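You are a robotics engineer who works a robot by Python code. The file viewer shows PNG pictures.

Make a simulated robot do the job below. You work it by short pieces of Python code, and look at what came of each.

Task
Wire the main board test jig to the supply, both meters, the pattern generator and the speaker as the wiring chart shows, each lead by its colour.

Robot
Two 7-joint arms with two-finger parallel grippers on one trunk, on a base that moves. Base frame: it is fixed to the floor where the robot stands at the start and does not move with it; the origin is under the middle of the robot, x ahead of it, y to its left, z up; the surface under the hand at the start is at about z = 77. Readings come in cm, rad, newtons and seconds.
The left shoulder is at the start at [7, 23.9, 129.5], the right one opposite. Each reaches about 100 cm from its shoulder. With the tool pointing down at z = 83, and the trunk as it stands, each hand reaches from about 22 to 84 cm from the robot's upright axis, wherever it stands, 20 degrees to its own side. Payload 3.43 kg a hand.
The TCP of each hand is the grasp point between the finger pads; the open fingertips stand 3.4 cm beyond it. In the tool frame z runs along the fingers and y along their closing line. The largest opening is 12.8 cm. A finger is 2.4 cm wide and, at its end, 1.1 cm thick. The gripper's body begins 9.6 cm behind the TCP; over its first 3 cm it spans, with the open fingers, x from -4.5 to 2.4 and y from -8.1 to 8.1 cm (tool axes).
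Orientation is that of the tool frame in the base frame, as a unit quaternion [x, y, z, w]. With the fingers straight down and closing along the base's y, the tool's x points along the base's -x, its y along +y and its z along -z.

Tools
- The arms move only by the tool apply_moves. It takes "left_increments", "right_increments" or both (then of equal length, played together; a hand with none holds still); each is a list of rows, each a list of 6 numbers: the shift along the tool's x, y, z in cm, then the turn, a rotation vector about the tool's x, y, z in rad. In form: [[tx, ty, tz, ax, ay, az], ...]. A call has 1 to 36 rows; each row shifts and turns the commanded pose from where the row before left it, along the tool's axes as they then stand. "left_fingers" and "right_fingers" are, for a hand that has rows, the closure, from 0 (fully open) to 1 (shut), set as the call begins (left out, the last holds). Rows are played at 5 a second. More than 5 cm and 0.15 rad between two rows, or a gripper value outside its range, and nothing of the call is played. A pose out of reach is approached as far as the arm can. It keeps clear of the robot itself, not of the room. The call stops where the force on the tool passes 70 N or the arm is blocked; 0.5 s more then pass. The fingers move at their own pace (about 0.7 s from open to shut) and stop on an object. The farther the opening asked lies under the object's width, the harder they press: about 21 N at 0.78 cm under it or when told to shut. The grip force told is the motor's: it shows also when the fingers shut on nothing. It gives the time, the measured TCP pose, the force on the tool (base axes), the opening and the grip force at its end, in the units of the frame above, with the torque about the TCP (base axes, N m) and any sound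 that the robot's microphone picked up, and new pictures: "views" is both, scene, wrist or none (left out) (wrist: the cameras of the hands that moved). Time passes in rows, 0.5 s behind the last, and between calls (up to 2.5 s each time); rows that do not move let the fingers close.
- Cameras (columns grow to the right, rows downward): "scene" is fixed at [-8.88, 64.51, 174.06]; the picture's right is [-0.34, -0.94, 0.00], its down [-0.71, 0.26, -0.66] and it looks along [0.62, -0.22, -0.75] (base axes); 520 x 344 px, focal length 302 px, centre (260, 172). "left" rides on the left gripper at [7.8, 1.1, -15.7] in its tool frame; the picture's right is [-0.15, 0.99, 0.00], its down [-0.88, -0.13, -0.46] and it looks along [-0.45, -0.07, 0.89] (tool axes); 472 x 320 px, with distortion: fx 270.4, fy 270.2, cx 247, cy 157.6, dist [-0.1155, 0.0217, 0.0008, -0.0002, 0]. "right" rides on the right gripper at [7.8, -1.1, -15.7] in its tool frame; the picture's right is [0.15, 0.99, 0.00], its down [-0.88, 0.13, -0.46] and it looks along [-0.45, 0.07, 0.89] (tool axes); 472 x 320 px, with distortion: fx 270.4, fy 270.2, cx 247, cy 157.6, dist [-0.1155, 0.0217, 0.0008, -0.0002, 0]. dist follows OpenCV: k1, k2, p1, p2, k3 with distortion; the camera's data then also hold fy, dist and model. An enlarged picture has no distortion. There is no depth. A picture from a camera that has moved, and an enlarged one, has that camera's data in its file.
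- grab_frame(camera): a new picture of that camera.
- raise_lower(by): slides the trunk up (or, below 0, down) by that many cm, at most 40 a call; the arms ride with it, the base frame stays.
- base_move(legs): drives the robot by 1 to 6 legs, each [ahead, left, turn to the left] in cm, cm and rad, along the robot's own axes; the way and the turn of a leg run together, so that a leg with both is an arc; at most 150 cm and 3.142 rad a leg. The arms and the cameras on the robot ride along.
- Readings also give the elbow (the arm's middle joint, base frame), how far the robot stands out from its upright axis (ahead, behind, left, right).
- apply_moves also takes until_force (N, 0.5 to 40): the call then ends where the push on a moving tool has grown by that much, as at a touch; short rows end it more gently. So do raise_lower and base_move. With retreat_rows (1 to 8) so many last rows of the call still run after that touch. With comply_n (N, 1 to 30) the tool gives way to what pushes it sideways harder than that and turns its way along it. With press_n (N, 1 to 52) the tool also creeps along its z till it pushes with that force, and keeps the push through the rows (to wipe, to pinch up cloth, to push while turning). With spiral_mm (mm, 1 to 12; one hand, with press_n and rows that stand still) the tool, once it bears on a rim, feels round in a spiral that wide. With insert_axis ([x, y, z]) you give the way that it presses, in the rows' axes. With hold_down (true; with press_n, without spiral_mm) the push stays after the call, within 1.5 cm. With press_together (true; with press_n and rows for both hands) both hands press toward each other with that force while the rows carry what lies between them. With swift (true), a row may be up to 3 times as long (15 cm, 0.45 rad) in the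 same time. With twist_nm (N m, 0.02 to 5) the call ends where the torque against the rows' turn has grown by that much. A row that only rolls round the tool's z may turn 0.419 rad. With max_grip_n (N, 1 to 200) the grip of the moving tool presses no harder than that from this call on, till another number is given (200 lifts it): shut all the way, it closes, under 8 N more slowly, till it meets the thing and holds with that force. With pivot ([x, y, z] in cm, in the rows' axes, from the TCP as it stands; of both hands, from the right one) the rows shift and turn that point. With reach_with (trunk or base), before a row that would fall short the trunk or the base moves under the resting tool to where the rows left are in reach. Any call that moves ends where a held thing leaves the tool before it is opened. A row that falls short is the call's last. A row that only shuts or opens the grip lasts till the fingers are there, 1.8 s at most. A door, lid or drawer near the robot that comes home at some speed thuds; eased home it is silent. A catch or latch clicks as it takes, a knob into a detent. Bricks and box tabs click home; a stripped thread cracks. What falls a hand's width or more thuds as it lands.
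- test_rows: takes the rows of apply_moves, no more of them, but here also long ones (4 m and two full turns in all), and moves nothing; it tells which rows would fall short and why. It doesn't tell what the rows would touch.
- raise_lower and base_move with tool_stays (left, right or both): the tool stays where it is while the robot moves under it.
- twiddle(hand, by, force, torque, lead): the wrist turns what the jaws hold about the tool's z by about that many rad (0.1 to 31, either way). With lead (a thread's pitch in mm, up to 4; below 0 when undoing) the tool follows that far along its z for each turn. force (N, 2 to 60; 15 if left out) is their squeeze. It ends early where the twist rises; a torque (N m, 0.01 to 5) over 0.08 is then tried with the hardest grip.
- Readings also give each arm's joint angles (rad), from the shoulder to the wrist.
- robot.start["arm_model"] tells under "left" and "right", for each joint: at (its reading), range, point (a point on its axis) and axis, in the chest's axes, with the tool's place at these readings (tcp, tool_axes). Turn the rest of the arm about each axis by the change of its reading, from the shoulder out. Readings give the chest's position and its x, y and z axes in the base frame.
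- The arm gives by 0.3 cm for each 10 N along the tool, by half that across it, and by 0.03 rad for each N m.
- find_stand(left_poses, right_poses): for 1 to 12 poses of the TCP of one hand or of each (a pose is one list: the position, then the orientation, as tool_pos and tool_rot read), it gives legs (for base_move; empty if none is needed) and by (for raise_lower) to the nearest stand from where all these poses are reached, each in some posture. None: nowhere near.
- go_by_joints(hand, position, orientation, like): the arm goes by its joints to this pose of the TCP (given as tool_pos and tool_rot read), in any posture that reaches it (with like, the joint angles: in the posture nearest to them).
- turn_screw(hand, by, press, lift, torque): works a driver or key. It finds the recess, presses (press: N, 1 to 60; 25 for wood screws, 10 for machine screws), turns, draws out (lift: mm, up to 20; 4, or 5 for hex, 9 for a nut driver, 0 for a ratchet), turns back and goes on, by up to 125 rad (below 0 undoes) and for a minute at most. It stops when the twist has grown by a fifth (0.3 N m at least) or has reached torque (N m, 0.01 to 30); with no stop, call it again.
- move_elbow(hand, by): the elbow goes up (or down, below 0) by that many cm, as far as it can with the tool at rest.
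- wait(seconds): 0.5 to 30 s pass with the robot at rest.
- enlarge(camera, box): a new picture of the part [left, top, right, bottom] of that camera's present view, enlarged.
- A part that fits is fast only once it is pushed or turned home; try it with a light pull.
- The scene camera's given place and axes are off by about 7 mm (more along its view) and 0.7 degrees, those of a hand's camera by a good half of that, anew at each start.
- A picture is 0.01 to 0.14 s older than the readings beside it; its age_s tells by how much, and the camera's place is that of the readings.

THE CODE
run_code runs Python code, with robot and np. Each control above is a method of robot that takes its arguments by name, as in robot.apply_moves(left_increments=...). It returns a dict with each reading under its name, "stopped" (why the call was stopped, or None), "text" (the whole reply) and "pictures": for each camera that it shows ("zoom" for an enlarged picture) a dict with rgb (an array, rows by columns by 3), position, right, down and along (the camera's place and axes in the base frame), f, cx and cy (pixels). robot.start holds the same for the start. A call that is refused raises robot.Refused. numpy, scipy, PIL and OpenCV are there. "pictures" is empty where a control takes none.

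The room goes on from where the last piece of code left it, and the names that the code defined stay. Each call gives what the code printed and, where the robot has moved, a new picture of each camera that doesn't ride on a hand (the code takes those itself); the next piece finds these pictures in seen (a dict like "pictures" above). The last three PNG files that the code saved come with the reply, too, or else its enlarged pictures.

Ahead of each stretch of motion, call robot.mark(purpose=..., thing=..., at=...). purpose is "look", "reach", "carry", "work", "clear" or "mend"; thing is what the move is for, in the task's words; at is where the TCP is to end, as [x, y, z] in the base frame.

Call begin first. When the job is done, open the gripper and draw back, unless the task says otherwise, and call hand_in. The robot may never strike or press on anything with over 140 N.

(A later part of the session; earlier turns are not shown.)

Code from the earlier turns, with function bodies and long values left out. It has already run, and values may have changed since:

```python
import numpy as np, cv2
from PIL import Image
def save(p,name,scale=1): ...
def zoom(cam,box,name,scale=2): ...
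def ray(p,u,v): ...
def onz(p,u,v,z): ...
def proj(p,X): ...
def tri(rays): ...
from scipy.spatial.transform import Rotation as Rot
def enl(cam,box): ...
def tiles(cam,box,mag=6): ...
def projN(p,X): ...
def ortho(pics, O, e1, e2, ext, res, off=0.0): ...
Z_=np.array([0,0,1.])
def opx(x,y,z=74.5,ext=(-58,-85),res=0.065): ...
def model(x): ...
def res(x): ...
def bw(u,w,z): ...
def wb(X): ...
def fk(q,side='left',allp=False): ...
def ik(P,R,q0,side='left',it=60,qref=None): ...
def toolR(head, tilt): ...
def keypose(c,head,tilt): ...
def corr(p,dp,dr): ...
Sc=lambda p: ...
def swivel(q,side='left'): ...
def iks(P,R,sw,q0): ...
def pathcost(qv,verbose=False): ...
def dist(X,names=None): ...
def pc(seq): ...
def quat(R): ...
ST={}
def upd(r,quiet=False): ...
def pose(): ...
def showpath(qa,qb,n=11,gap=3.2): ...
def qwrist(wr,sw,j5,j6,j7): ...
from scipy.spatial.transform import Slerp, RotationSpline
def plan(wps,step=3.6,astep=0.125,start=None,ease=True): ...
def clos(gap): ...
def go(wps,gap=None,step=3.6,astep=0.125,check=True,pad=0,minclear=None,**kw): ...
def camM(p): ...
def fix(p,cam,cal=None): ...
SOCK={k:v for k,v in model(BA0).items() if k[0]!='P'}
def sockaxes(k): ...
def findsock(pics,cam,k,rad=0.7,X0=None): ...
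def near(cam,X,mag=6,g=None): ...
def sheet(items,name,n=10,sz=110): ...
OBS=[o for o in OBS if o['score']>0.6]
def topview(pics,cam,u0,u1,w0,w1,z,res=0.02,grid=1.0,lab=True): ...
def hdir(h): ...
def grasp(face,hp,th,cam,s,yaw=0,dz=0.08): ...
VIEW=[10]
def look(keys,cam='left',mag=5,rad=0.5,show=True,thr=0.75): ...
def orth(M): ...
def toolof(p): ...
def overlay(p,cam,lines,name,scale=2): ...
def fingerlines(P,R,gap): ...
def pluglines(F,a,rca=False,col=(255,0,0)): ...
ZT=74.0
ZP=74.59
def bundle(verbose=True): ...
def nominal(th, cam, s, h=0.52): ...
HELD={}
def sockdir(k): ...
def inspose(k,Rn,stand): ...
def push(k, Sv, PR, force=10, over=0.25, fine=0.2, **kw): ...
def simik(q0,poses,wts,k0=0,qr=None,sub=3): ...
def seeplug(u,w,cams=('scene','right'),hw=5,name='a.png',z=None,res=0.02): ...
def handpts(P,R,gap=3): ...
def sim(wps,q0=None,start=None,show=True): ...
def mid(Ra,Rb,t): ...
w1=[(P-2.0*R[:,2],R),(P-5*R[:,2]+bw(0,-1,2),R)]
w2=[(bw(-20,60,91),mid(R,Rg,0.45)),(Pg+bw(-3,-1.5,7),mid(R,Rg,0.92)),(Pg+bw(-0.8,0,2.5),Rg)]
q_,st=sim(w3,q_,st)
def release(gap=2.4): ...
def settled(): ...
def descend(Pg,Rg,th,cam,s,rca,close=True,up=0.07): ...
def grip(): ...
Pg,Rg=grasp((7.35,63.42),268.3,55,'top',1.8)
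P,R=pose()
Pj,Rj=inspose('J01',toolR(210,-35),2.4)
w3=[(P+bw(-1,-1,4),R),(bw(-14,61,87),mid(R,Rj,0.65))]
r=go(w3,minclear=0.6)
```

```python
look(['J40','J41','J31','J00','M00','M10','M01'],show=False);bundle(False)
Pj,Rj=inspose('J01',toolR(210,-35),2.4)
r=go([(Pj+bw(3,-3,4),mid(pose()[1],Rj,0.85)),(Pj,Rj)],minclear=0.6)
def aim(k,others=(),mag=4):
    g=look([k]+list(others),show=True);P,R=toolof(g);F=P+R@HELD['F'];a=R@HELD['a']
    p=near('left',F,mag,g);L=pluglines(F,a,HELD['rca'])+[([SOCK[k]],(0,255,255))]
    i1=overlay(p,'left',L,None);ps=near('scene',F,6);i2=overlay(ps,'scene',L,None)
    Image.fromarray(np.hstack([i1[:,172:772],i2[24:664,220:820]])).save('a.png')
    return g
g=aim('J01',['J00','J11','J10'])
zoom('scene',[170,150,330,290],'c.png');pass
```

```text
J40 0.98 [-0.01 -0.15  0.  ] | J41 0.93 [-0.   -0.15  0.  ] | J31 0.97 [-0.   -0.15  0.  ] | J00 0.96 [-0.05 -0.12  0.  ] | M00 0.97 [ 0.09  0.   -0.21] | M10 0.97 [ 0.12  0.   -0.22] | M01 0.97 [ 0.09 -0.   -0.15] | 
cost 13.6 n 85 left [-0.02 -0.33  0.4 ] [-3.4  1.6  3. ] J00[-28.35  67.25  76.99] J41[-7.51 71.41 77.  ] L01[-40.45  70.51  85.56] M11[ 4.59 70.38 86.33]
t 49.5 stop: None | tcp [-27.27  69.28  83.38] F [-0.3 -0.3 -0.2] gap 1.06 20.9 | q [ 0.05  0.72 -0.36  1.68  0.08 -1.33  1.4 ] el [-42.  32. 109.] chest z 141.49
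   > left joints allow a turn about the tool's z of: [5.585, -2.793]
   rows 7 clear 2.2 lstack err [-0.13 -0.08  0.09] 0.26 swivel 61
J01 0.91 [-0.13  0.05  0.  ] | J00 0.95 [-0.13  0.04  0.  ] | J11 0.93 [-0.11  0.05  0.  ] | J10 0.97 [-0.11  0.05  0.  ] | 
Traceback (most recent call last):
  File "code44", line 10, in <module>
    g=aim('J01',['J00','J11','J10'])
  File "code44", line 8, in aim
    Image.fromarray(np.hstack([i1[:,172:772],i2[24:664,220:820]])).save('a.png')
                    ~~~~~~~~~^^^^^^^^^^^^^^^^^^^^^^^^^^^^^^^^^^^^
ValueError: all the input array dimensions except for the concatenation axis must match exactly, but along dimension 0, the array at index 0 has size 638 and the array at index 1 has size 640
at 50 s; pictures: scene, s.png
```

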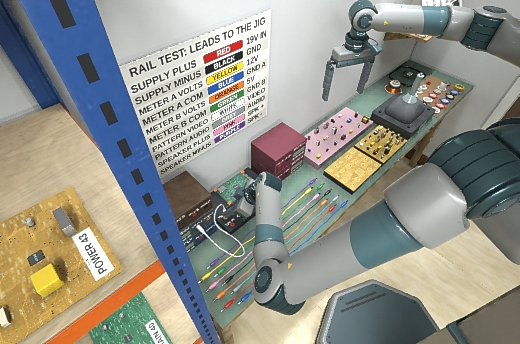

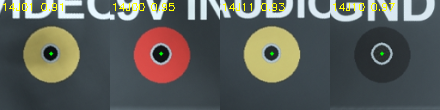

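```python
AIM={}
def look(keys,cam='left',mag=5,rad=0.5,show=False,thr=0.8,add=True):
    g=robot.grab_frame(camera=cam)['pictures'][cam];VIEW[0]+=1;got=[];offs={}
    for k in keys:
        p=near(cam,SOCK[k],mag,g)
        if p is None: continue
        o=findsock([p],cam,k,rad)
        if o is None: continue
        o['view']=VIEW[0];got.append(o);offs[k]=(o['X']-SOCK[k],o['score'])
        if o['score']>thr and add: OBS.append(o)
        print(k,round(o['score'],2),wb(o['X']-SOCK[k]).round(2),end=' | ')
    print();AIM['offs']=offs;AIM['got']=got
    if got and show: sheet(got,'s.png',n=min(len(got),8))
    return g
def aim(k,others=(),mag=4,add=True):
    g=look([k]+list(others),add=add);P,R=toolof(g);F=P+R@HELD['F'];a=R@HELD['a']
    good=[v for v,s_ in AIM['offs'].values() if s_>0.8]
    off=np.median(good,0) if good else (AIM['offs'][k][0] if AIM['offs'].get(k,(0,0))[1]>0.55 else np.zeros(3))
    AIM.update(k=k,S=SOCK[k]+off,PR=(P,R));n=sockdir(k);e=AIM['S']-F
    print('offset',wb(off).round(2),'lat',wb(e-(e@n)*n).round(2),'dist',round(e@n,2),'axis',wb(a).round(3))
    p=near('left',F,mag,g);L=pluglines(F,a,HELD['rca'])
    i1=overlay(p,'left',L+[([AIM['S']],(0,255,255))],None);ps=near('scene',F,6);i2=overlay(ps,'scene',L+[([SOCK[k]],(0,255,255))],None)
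    AIM['p']=p;AIM['ps']=ps
    Image.fromarray(np.hstack([i1[:620,172:772],i2[30:650,220:820]])).save('a.png')
    return g
g=aim('J01',['J00','J11'],add=False)
zoom('scene',[170,150,330,290],'c.png');pass
```

```text
J01 0.91 [-0.13  0.05  0.  ] | J00 0.95 [-0.13  0.04  0.  ] | J11 0.93 [-0.11  0.05  0.  ] | 
offset [-0.12  0.05  0.  ] lat [0.12 0.08 0.  ] dist 2.59 axis [-0.001  0.002 -1.   ]
at 50 s; pictures: a.png, c.png
```

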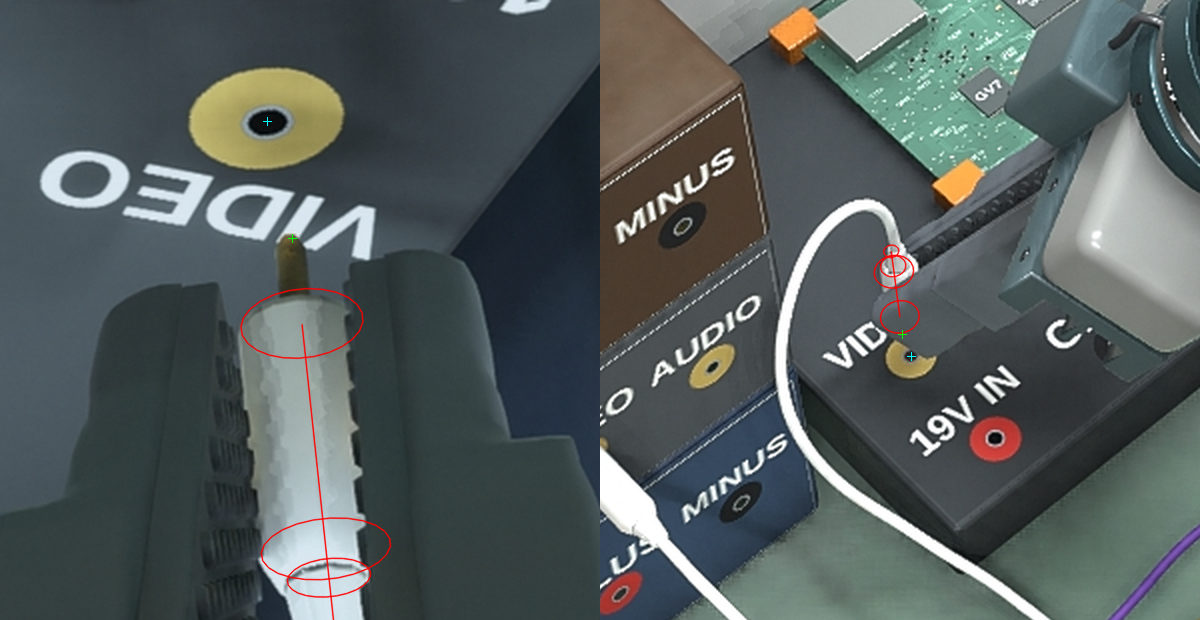

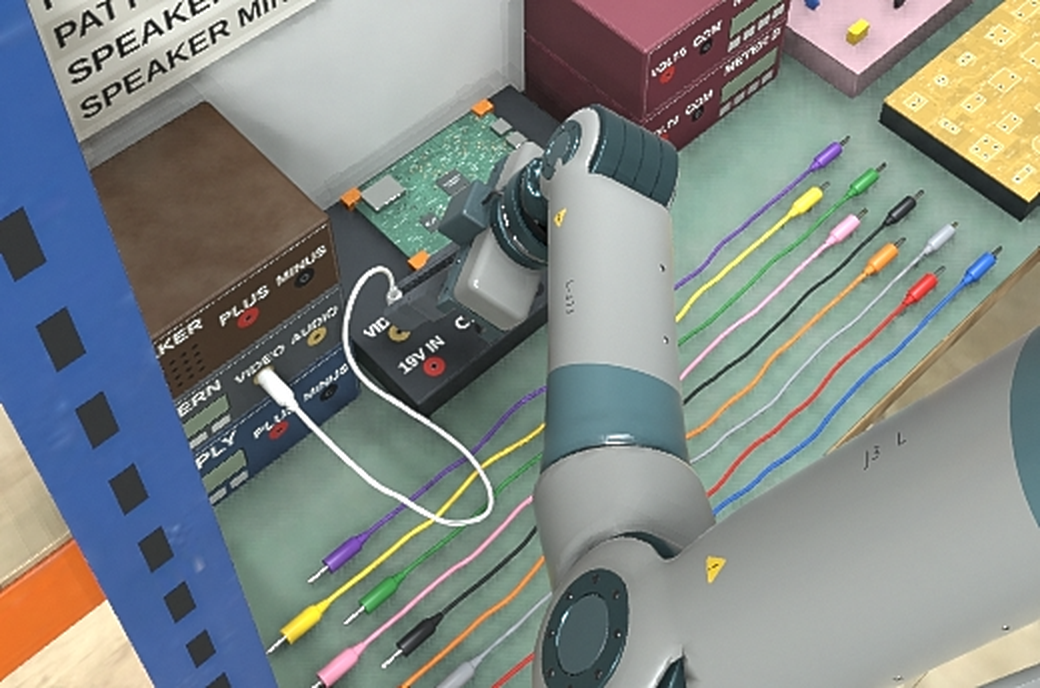

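```python
robot.mark(purpose='work',thing='white plug into jig VIDEO',at=inspose('J01',Rj,0)[0].round(1).tolist())
r=push('J01',AIM['S'],AIM['PR'],force=17,over=0.7)
def after(mag=4):
    P,R=settled();F=P+R@HELD['F'];a=R@HELD['a'];p=near('left',F,mag);L=pluglines(F,a,HELD['rca'])
    i1=overlay(p,'left',L[:1]+L[3:4],None);ps=near('scene',F,6);i2=overlay(ps,'scene',[],None)
    Image.fromarray(np.hstack([i1[:620,172:772],i2[30:650,220:820]])).save('a.png')
after()
```

```text
lateral [0.12 0.08 0.  ] to go 2.59
t 52.5 stop: None | tcp [-27.06  69.41  80.69] F [-0.8 -0.3  9.9] gap 1.06 20.8 | q [ 0.06  0.69 -0.39  1.6   0.04 -1.26  1.42] el [-41.  32. 108.] chest z 141.39
   > left joints allow a turn about the tool's z of: [5.585, -2.793]
   > heard: snap
left to go -0.17 lat [-0.18 -0.05  0.  ] torque [0.173 0.141 0.05 ]
at 53 s; pictures: scene, a.png
```

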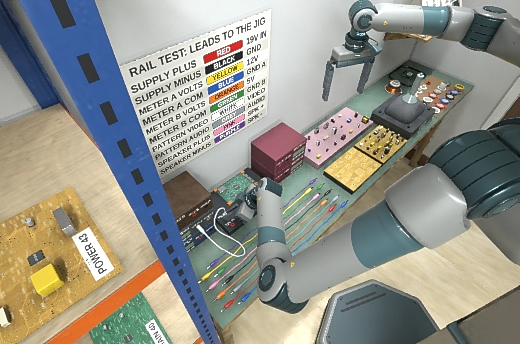

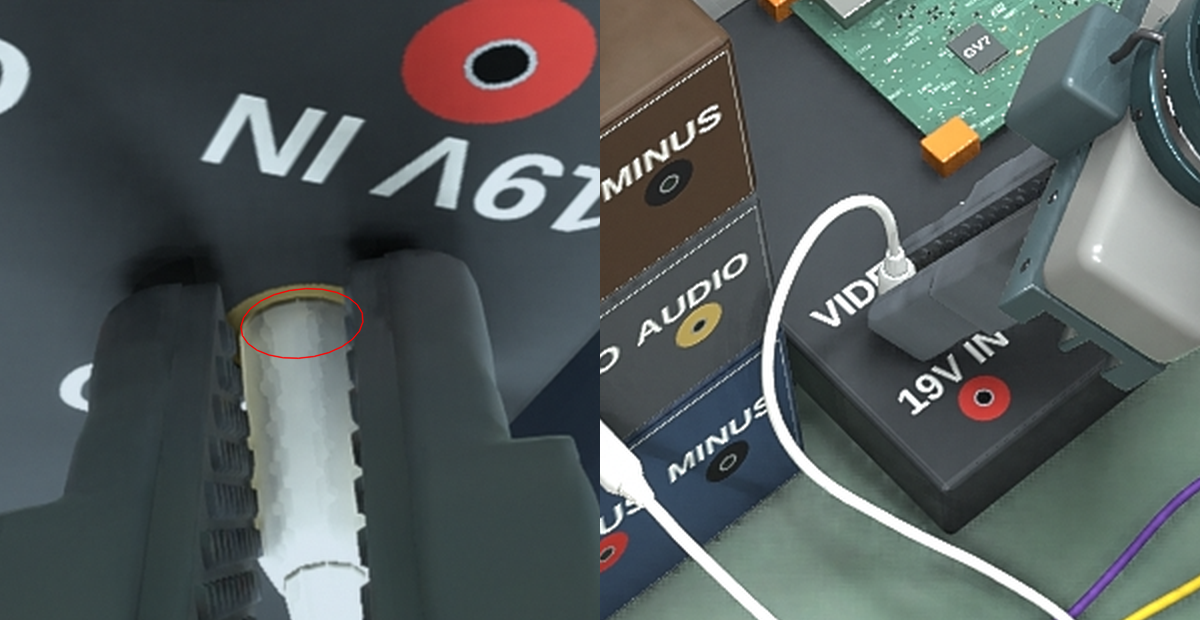

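```python
def tug(k,target=3.0):
    n=sockdir(k);P,R=pose();Fp=-np.array(ST['left_force'])@n;d=(Fp+target)/17.0;m=max(2,int(np.ceil(d/0.3)))
    r=upd(robot.apply_moves(left_increments=[[*(R.T@(-n*d/m)),0,0,0]]*m),quiet=True)
    P2,_=pose();f=np.array(r['left_force'])@n;mv=(P2-P)@n
    print('tug: pull',round(f,1),'moved',round(mv,2),[l for l in r['text'].split('\n') if 'heard' in l]);return f,mv
def topplug(face,hp,rca,name='a.png',cams=('left','scene'),hw=4.5):
    ims=[];F=bw(face[0],face[1],ZP);a=hdir(hp);c=wb(F-1.5*a);res=0.016
    u0,u1,w0,w1=round(c[0]-hw),round(c[0]-hw)+2*hw,round(c[1]-3.5),round(c[1]-3.5)+7
    for cam in cams:
        p=near(cam,F-1.5*a,{'scene':6,'right':5,'left':2.6}[cam])
        if p is None: continue
        im=topview([p],cam,u0,u1,w0,w1,ZP,res);o=fix(p,cam)['position']
        for pts,col in pluglines(F,a,rca):
            X=wb(np.array([o+(x-o)*(ZP-o[2])/(x[2]-o[2]) for x in pts]));uv=np.c_[(X[:,0]-u0)/res,(w1-X[:,1])/res]
            if len(uv)==1: cv2.drawMarker(im,tuple(int(round(v)) for v in uv[0]),col,cv2.MARKER_CROSS,9,1)
            else: cv2.polylines(im,[np.round(uv*16).astype(np.int32)],False,(255,120,0) if cam else col,1,cv2.LINE_AA,4)
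        ims.append(im)
    Image.fromarray(np.hstack(ims)).save(name)
def overview(name='c.png'): zoom('scene',[165,150,365,310],name)
f,mv=tug('J01')
assert mv>-0.3
Pg,Rg=grasp((13.02,61.12),270,55,'top',1.8)
P,R=pose()
w1=[(P-2.0*R[:,2],R),(P-5*R[:,2]+bw(1,-1,0),R)]
w2=[(bw(-8,61.5,87),mid(R,Rg,0.55)),(Pg+bw(-3,0,5.5),mid(R,Rg,0.95)),(Pg+bw(-0.8,0,2.5),Rg)]
sim(w1+w2)
robot.mark(purpose='clear',thing='white plug in jig VIDEO',at=w1[-1][0].round(1).tolist())
release();r=go(w1)
robot.mark(purpose='reach',thing="purple lead's right plug",at=Pg.round(1).tolist())
r=go(w2,gap=2.1,minclear=0.7)
topplug((13.02,61.12),270,False);overview()
```

```text
tug: pull 2.5 moved -0.03 []
sim rows 18 q [ 0.21  0.1   0.16  1.23  1.04 -1.3   1.61] sw [60, 53, 43, 33, 22, 11] 6 limit margin 0.4 j 6 |j6|min 1.3 forearm-rack 15.7 other 13.1 hand 1.6 jig
t 55.7 stop: None | tcp [-24.62  65.8   85.1 ] F [ 0.1 -0.3 -0.3] gap 2.35 0.0 | q [ 0.01  0.7  -0.37  1.82  0.04 -1.44  1.44] el [-42.  30. 108.] chest z 141.41
   > left joints allow a turn about the tool's z of: [5.585, -2.618]
   rows 3 clear 1.4 jig err [ 0.03 -0.17  0.29] 0.49 swivel 58
t 59.6 stop: None | tcp [ 8.51 60.97 79.48] F [ 0.4 -0.5 -0.1] gap 2.07 0.1 | q [ 0.2   0.09  0.17  1.25  1.03 -1.32  1.61] el [-19.  29. 100.] chest z 141.43
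   > left joints allow a turn about the tool's z of: [4.712, -1.571]
   rows 16 clear 2.8 meters err [ 0.19 -0.15 -0.03] 0.49 swivel 5
at 60 s; pictures: scene, a.png, c.png
```

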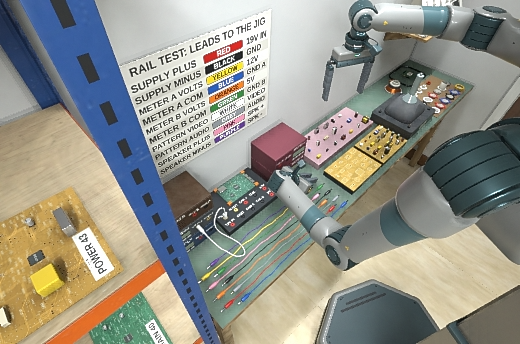

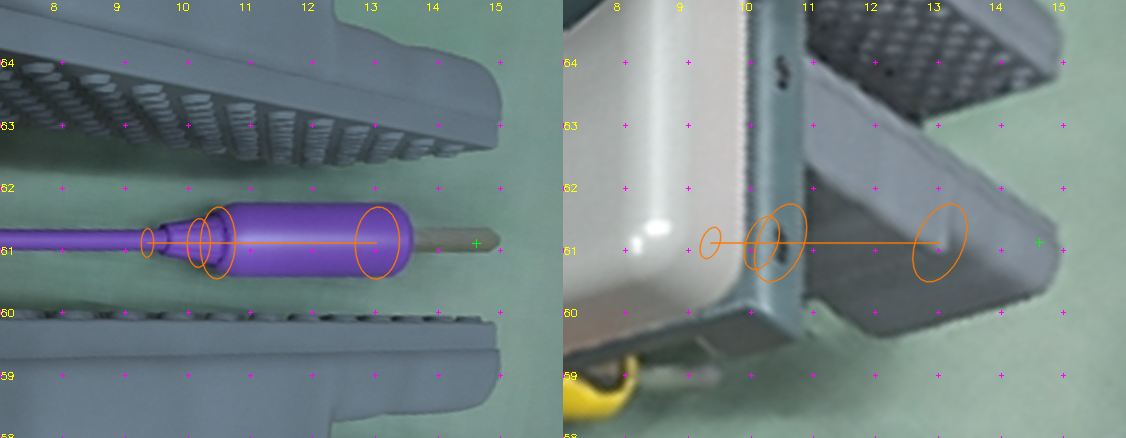

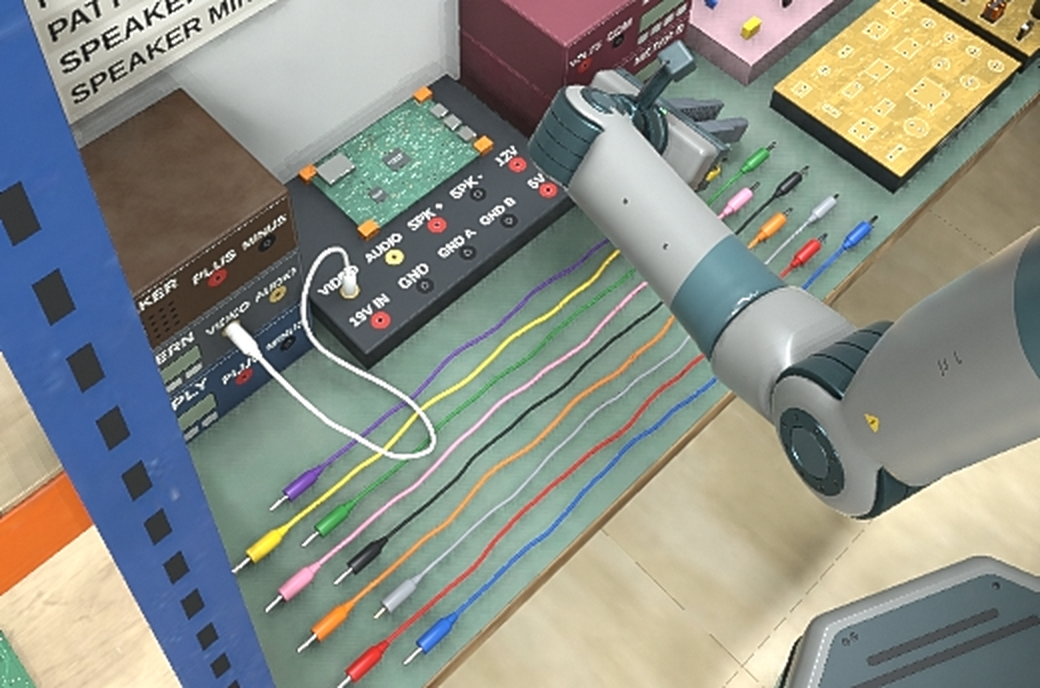

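```python
Pg,Rg=grasp((13.23,61.16),270,55,'top',1.8)
ok=descend(Pg,Rg,55,'top',1.8,False);print(ok)
```

```text
t 63.1 stop: None | tcp [ 9.27 61.23 76.97] F [-0.6  0.5  0.5] gap 2.07 0.0 | q [ 0.22  0.08  0.17  1.14  1.03 -1.26  1.54] el [-18.  29. 100.] chest z 141.43
   > left joints allow a turn about the tool's z of: [4.538, -1.571]
   > a touch in row 12; it went on from row 15
corner [11.38 61.19 74.11] err [-0.05  0.03  0.03]
gap 1.06 21.0 [ 0.9 -0.1  0.4]
True
at 64 s; pictures: scene, a.png
```

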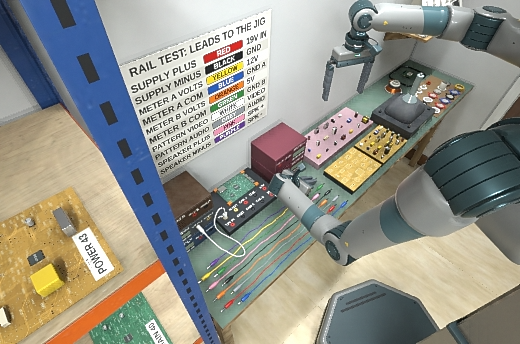

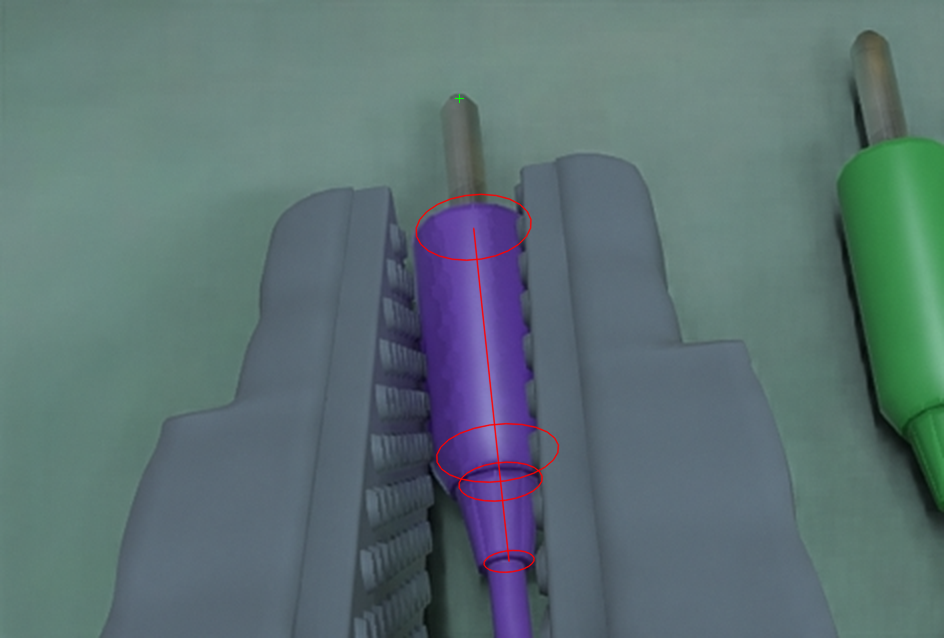

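```python
P,R=pose();Pj,Rj=inspose('J31',toolR(205,-35),2.8)
robot.mark(purpose='carry',thing='purple lead to jig SPK-',at=inspose('J31',Rj,0)[0].round(1).tolist())
w3=[(P+bw(-1,-0.5,4),R),(bw(-7,60,87),mid(R,Rj,0.6)),(Pj+bw(0,-3,3),mid(R,Rj,0.95)),(Pj,Rj)]
sim(w3)
r=go(w3,minclear=0.6)
g=aim('J31',['J30','J41','J21']);overview()
```

```text
sim rows 18 q [ 0.26  0.53 -0.58  1.63 -0.02 -1.46  1.41] sw [4, 13, 23, 32, 39, 46] 48 limit margin 0.37 j 6 |j6|min 1.3 forearm-rack 22.3 other 12.8 hand 2.9 jig
t 68.2 stop: None | tcp [-11.79  69.47  83.75] F [ 0.8 -0.8 -0.4] gap 1.06 21.5 | q [ 0.25  0.53 -0.56  1.65 -0.02 -1.47  1.41] el [-32.  35. 106.] chest z 141.35
   > left joints allow a turn about the tool's z of: [5.585, -2.443]
   rows 18 clear 2.9 jig err [-0.09  0.23  0.06] 0.32 swivel 48
J31 0.93 [-0.05 -0.04  0.  ] | J30 0.98 [-0.05 -0.01  0.  ] | J41 0.91 [-0.08 -0.04  0.  ] | J21 0.93 [-0.03 -0.04  0.  ] | 
offset [-0.05 -0.03  0.  ] lat [ 0.23 -0.2   0.  ] dist 2.71 axis [ 0.001 -0.001 -1.   ]
at 68 s; pictures: scene, a.png, c.png
```

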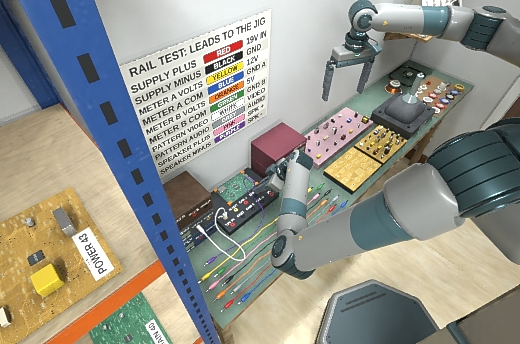

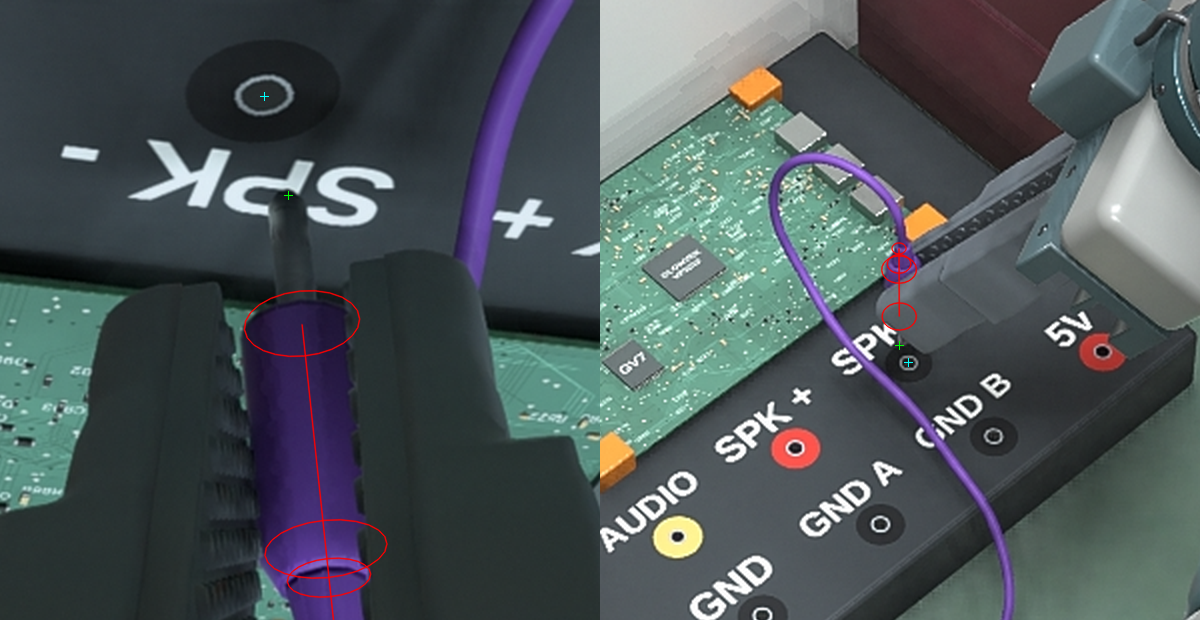

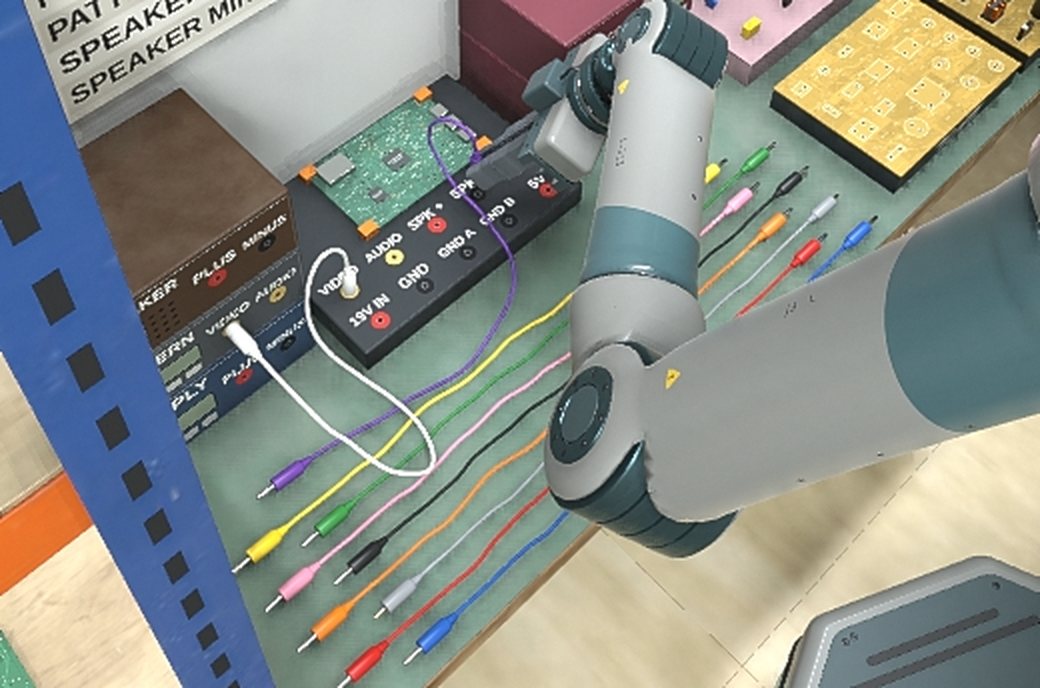

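```python
def seat(k,thing,force=17,over=0.75):
    P,R=pose();robot.mark(purpose='work',thing=thing,at=inspose(k,R,0)[0].round(1).tolist())
    r=push(k,AIM['S'],AIM['PR'],force=force,over=over)
    snap='snap' in r['text'];ok=False
    if snap:
        f,mv=tug(k);ok=mv>-0.3
    after();print('SEATED' if ok else 'NOT SEATED');return ok
seat('J31','purple plug into jig SPK-')
topplug((-44,62),85,False,'b.png',cams=('scene',))
```

```text
lateral [ 0.23 -0.2   0.  ] to go 2.71
t 70.7 stop: stopped in row 10 (left hand): the force on the tool changed by as much as was asked; the commanded pose now lies on the row's line, as far along as the tool got | tcp [-11.56  69.16  82.23] F [-0.1  0.3 -0.4] gap 1.06 21.8 | q [ 0.24  0.52 -0.57  1.62 -0.06 -1.44  1.42] el [-32.  35. 105.] chest z 141.33
   > left joints allow a turn about the tool's z of: [5.585, -2.443]
   > stopped in row 10 (left hand): the force on the tool changed by as much as was asked; the commanded pose now lies on the row's line, as far along as the tool got
left to go 1.37 lat [-0.21 -0.01  0.  ] torque [ 0.039  0.037 -0.01 ]
NOT SEATED
at 71 s; pictures: scene, a.png, b.png
```

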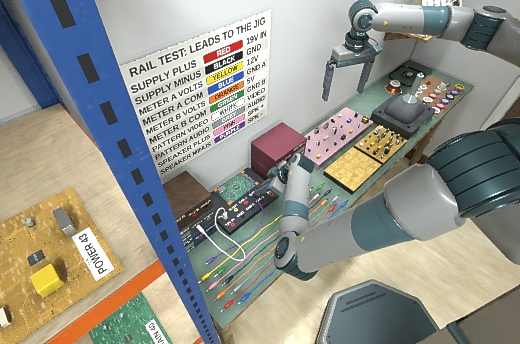

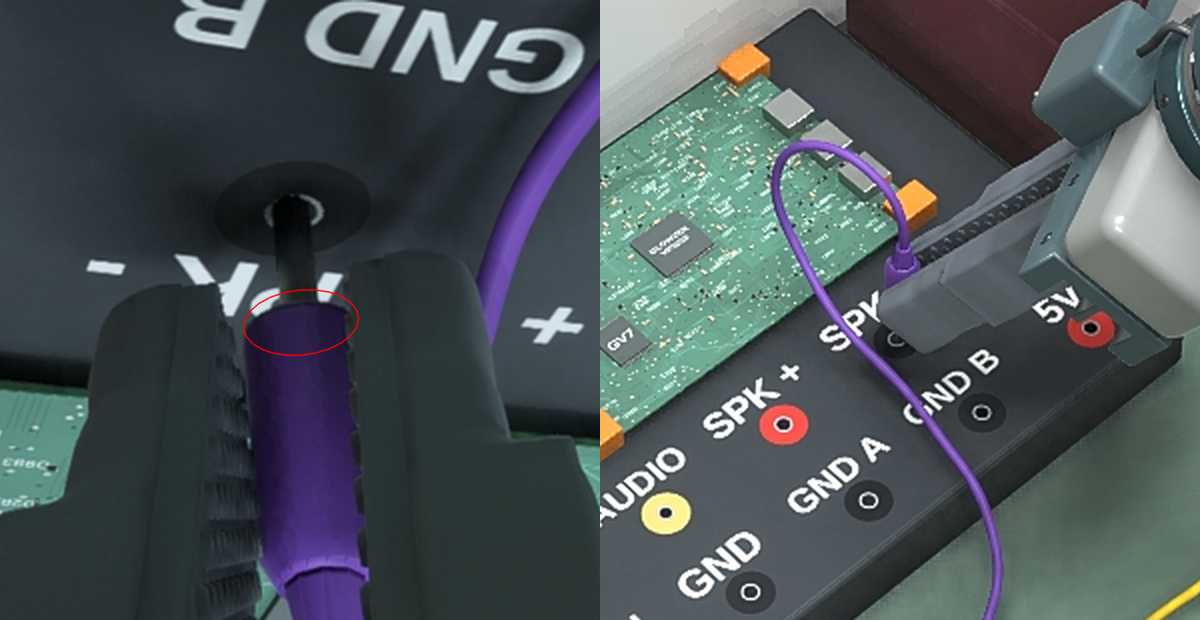

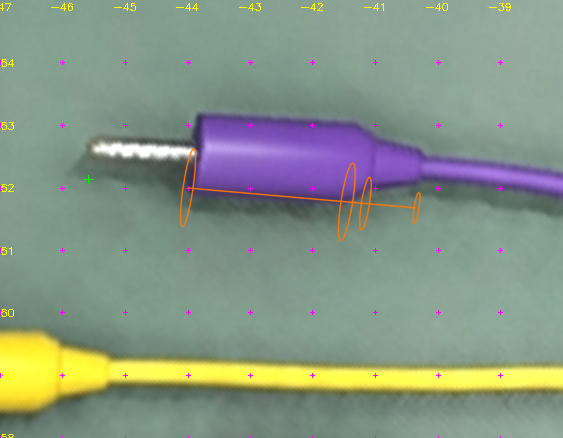

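```python
P,R=settled();p=near('left',SOCK['J31'],9)
def bright(im,gm=0.55): return (255*(im/255.0)**gm).astype(np.uint8)
p2=dict(p);p2['rgb']=bright(p['rgb']);save(p2,'a.png',2)
g=look(['J30','J41','J21','J31'],add=False);F=P+R@HELD['F'];print(wb(F-SOCK['J31']))
pr=near('right',SOCK['J31'],8);p2=dict(pr);p2['rgb']=bright(pr['rgb']);overlay(p2,'right',pluglines(F,R@HELD['a']),'b.png');pass
```

```text
J30 0.98 [-0.03 -0.03  0.  ] | J41 0.89 [-0.05 -0.05  0.  ] | J21 0.92 [-0.02 -0.05  0.  ] | J31 0.49 [-0.03 -0.06  0.  ] | 
[ 0.018 -0.109  1.409]
at 71 s; pictures: a.png, b.png
```

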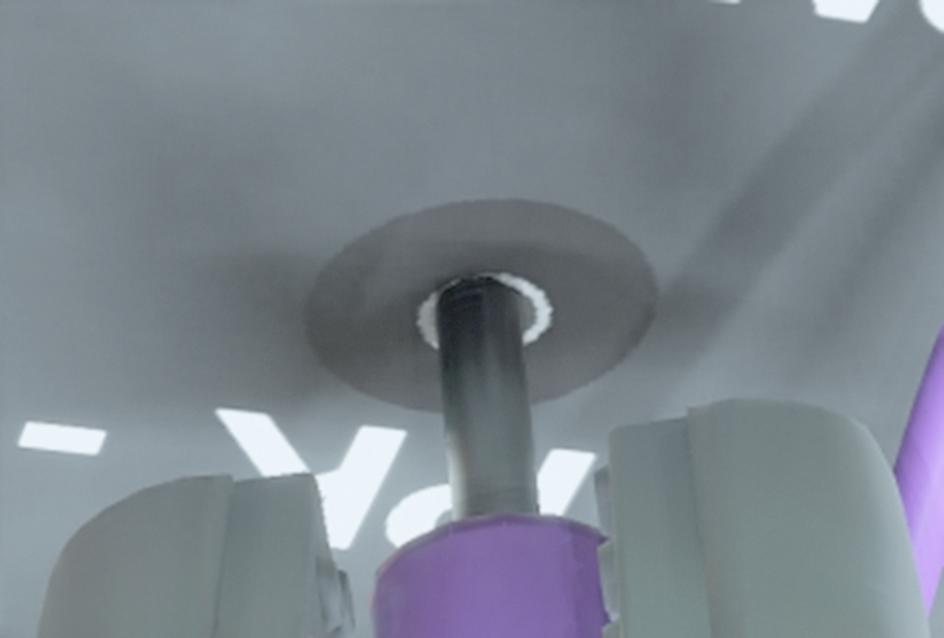

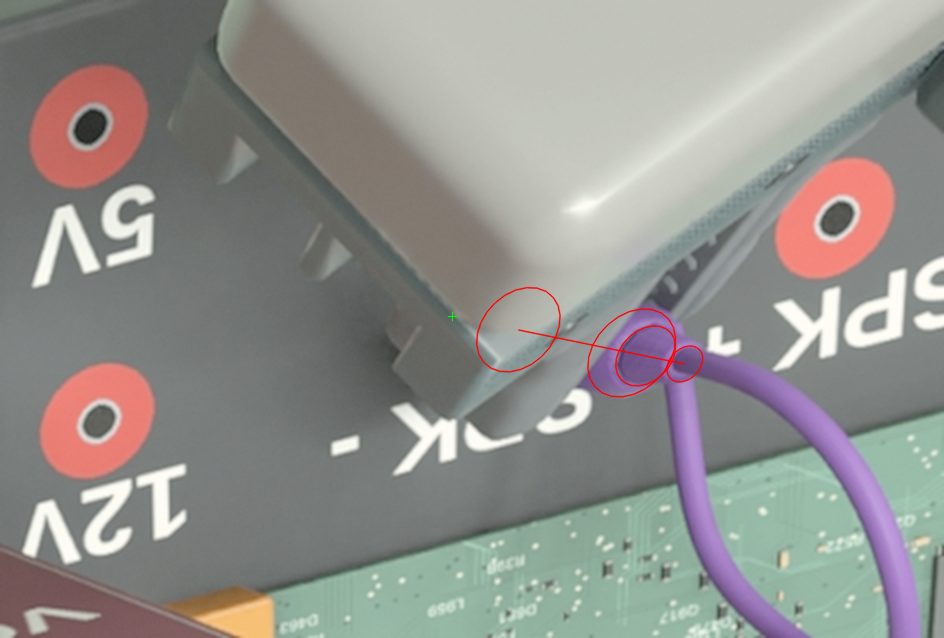

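```python
P,R=pose();lat=R.T@bw(-0.06,0.07,0);n=R.T@(-Z_)
r=upd(robot.apply_moves(left_increments=[[*lat,0,0,0],[0]*6]+[[*(n*0.18),0,0,0]]*12,until_force=22))
P2,R2=pose();print(wb(P2-P),wb(P2+R2@HELD['F']-SOCK['J31']),wb(r['left_torque']));after()
```

```text
t 74.0 stop: None | tcp [-11.58  69.3   80.78] F [-2.4  1.2 12.5] gap 1.06 20.6 | q [ 0.24  0.5  -0.57  1.57 -0.08 -1.39  1.43] el [-32.  35. 105.] chest z 141.35
   > left joints allow a turn about the tool's z of: [5.585, -2.269]
   > heard: snap
[-0.024  0.142 -1.45 ] [ 0.12   0.117 -0.076] [0.293 0.164 0.01 ]
at 74 s; pictures: scene, a.png
```

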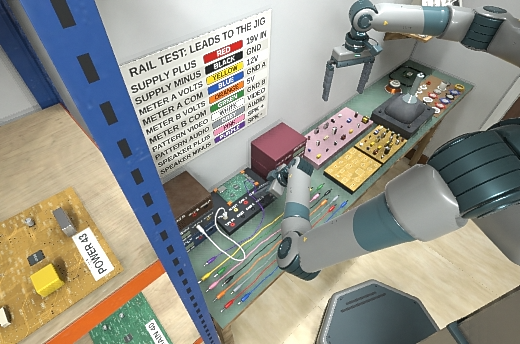

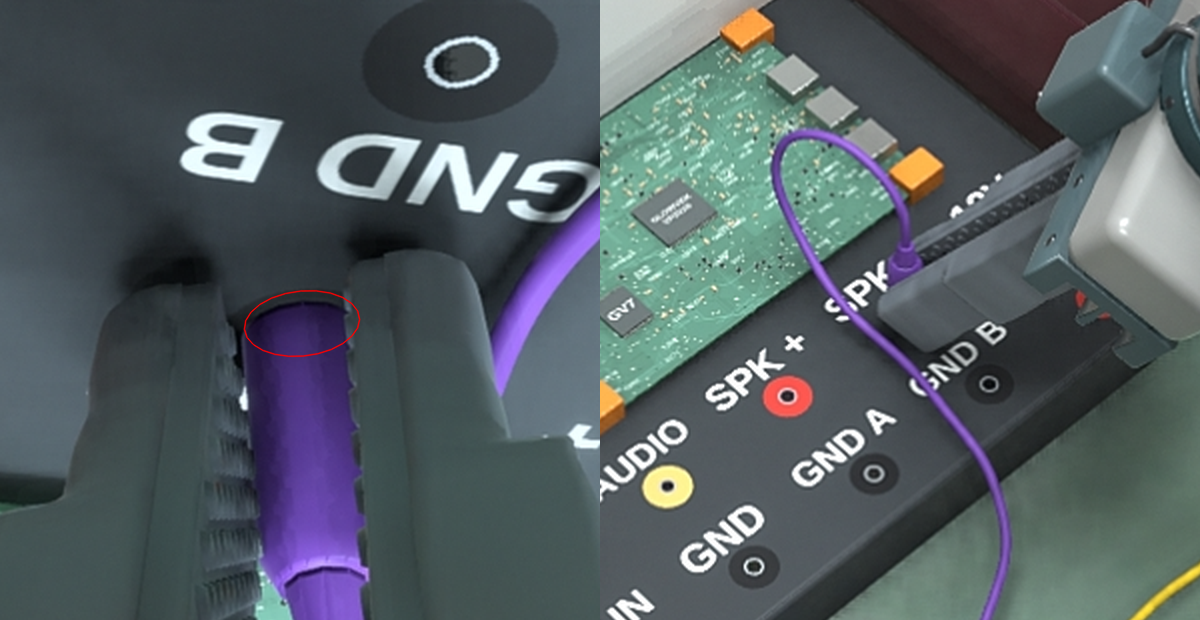

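```python
f,mv=tug('J31');assert mv>-0.3
Pg,Rg=grasp((-43.88,62.58),86.5,45,'bottom',2.0)
P,R=pose()
w1=[(P-2.0*R[:,2],R),(P-5*R[:,2]+bw(0,-1,0),R)]
w2=[(bw(-20,59,90),mid(R,Rg,0.45)),(Pg+bw(2,-2.5,11),mid(R,Rg,0.95))]
sim(w1+w2)
robot.mark(purpose='clear',thing='purple plug in jig SPK-',at=w1[-1][0].round(1).tolist())
release();r=go(w1)
robot.mark(purpose='reach',thing="purple lead's left plug",at=Pg.round(1).tolist())
r=go(w2,gap=2.1,minclear=0.7)
save(robot.grab_frame(camera='left')['pictures']['left'],'a.png',2);overview()
```

```text
tug: pull 3.8 moved -0.03 []
sim rows 12 q [-0.    0.58 -0.1   1.72 -0.15 -1.95  1.87] sw [46, 42, 40, 41, 44, 46] 47 limit margin 0.01 j 6 |j6|min 1.46 forearm-rack 19.2 other 18.2 hand 1.7 jig
t 78.5 stop: None | tcp [-10.5   65.58  84.98] F [0.8 0.4 0.1] gap 2.48 0.0 | q [ 0.2   0.51 -0.56  1.77 -0.08 -1.56  1.42] el [-32.  33. 104.] chest z 141.48
   > left joints allow a turn about the tool's z of: [5.76, -2.269]
   rows 3 clear 1.4 jig err [-0.09 -0.15  0.08] 0.22 swivel 44
t 81.3 stop: None | tcp [-38.11  59.97  88.61] F [ 0.1  0.1 -0.2] gap 2.06 0.1 | q [-0.    0.58 -0.09  1.74 -0.17 -1.96  1.85] el [-39.  29. 105.] chest z 141.43
   > left joints allow a turn about the tool's z of: [5.76, -1.92]
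   rows 11 clear 4.7 lstack err [0.22 0.11 0.28] 0.2 swivel 46
at 81 s; pictures: scene, a.png, c.png
```

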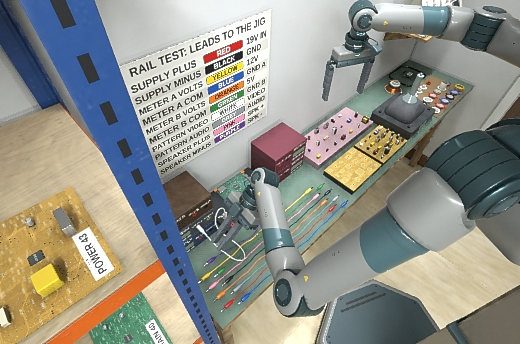

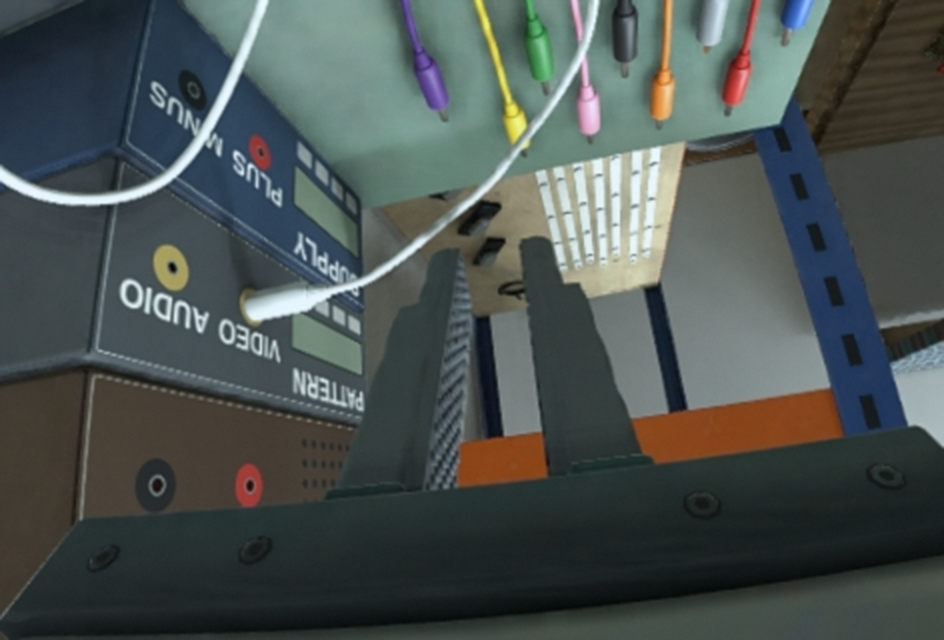

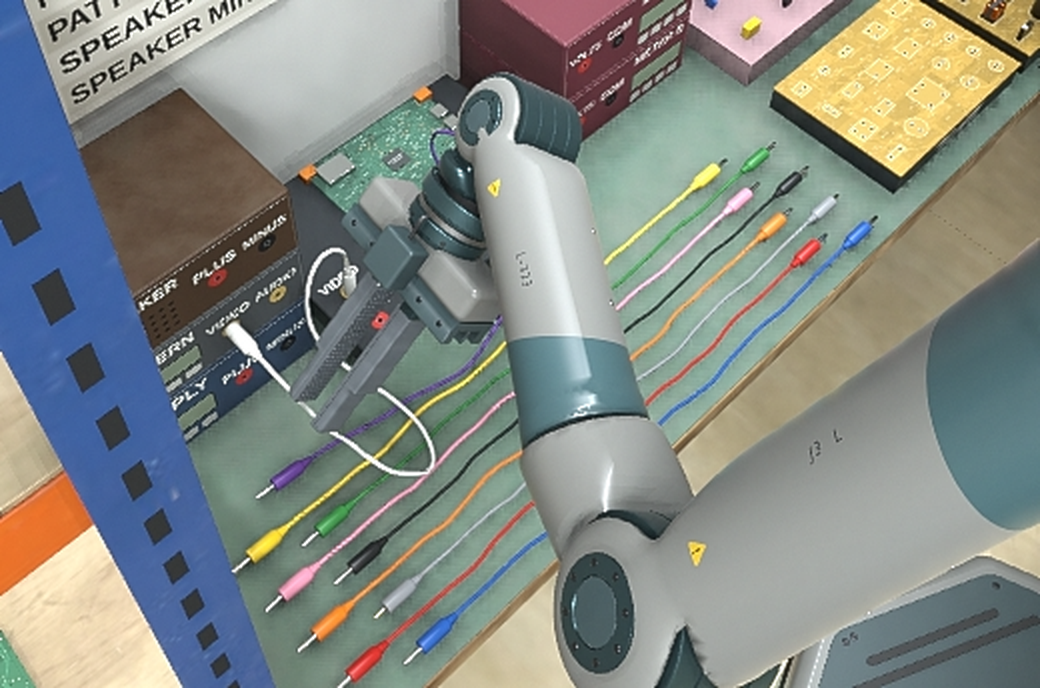

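```python
w=[(Pg+bw(6.3,-1.5,9.5),Rg),(Pg+bw(5.5,-0.2,5.5),Rg),(Pg+bw(1.8,0,2.2),Rg)]
sim(w);r=go(w,step=2.5,minclear=0.7)
topplug((-43.88,62.58),86.5,False,cams=('left',));save(robot.grab_frame(camera='left')['pictures']['left'],'b.png',2);overview()
```

```text
sim rows 5 q [ 0.11  0.5  -0.14  1.35 -0.21 -1.72  1.95] sw [43, 40, 40, 42, 43] 43 limit margin 0.03 j 6 |j6|min 1.72 forearm-rack 20.9 other 13.9 hand 2.0 lstack
t 83.2 stop: None | tcp [-38.38  62.05  79.64] F [ 0.5 -0.2 -1.2] gap 2.06 0.0 | q [ 0.09  0.51 -0.15  1.39 -0.21 -1.74  1.96] el [-35.  31. 104.] chest z 141.44
   > left joints allow a turn about the tool's z of: [5.76, -1.745]
   rows 7 clear 2.0 lstack err [ 0.15 -0.31  0.11] 0.39 swivel 44
at 83 s; pictures: scene, a.png, b.png, c.png
```

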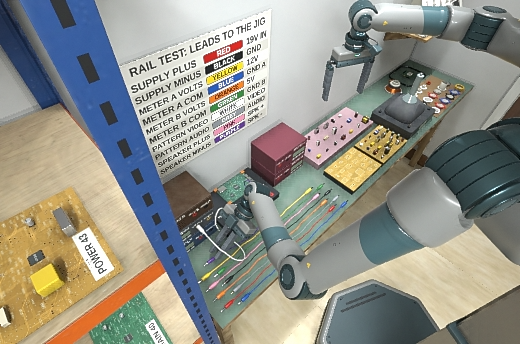

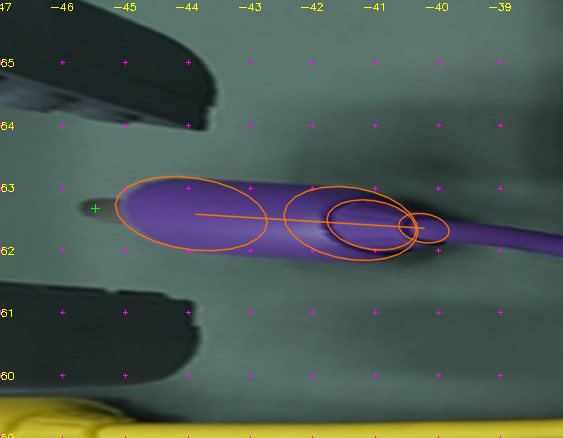

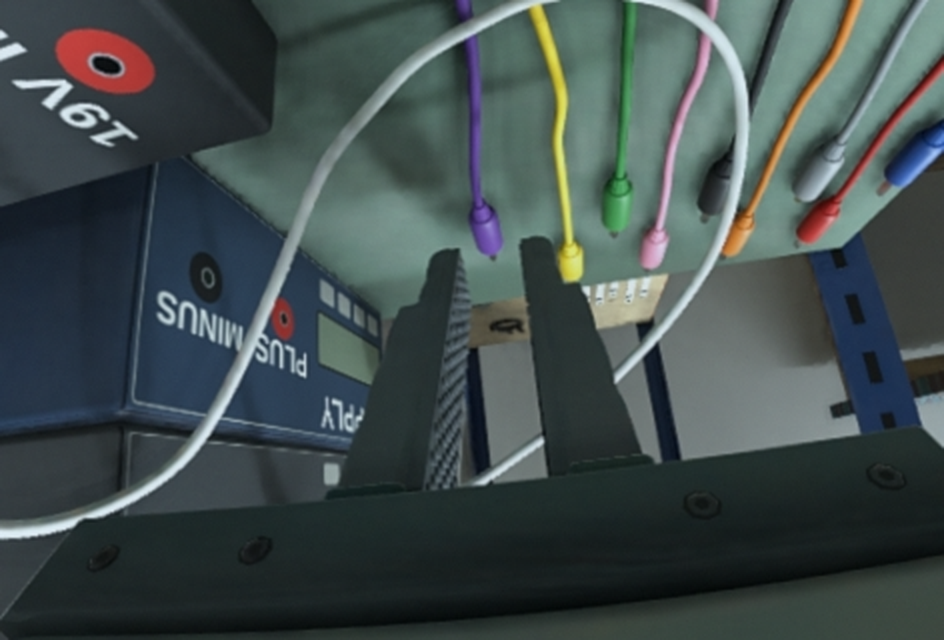

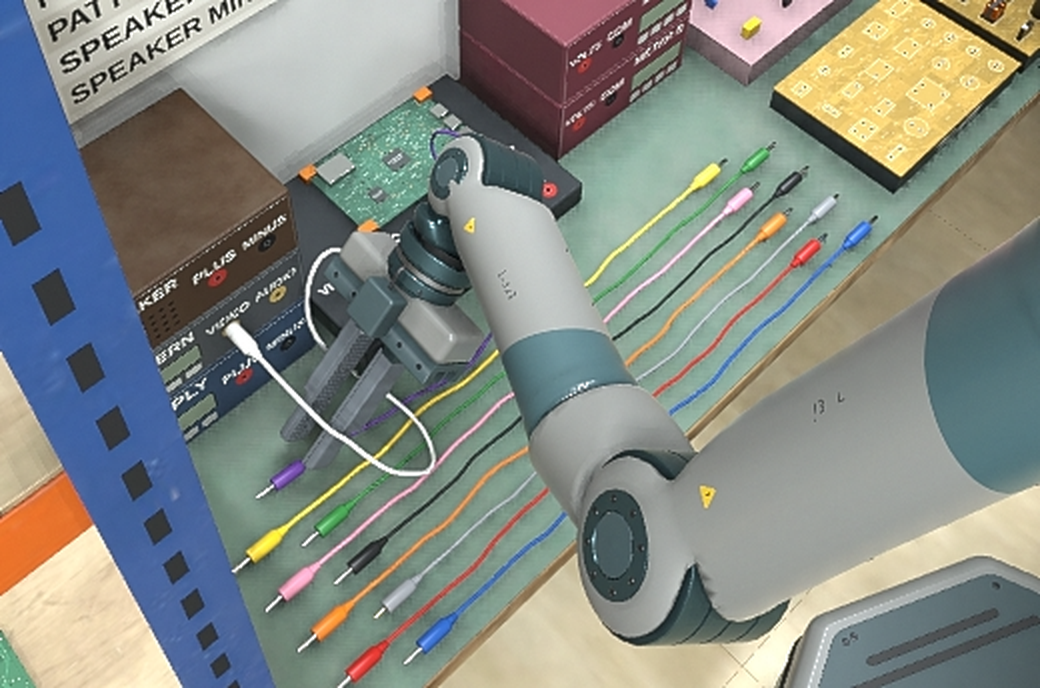

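```python
Pg,Rg=grasp((-43.88,62.58),86.5,45,'bottom',2.0)
ok=descend(Pg,Rg,45,'bottom',2.0,False);print(ok);overview()
```

```text
t 87.2 stop: None | tcp [-40.53  62.58  77.32] F [ 0.1 -0.   0.1] gap 2.06 0.0 | q [ 0.1   0.51 -0.14  1.29 -0.21 -1.65  1.96] el [-35.  31. 104.] chest z 141.44
   > left joints allow a turn about the tool's z of: [5.76, -1.571]
   > a touch in row 11; it went on from row 15
corner [-42.08  62.53  74.16] err [-0.19  0.08  0.08]
gap 1.08 21.2 [-0.2  0.2 -0.6]
True
at 88 s; pictures: scene, a.png, c.png
```

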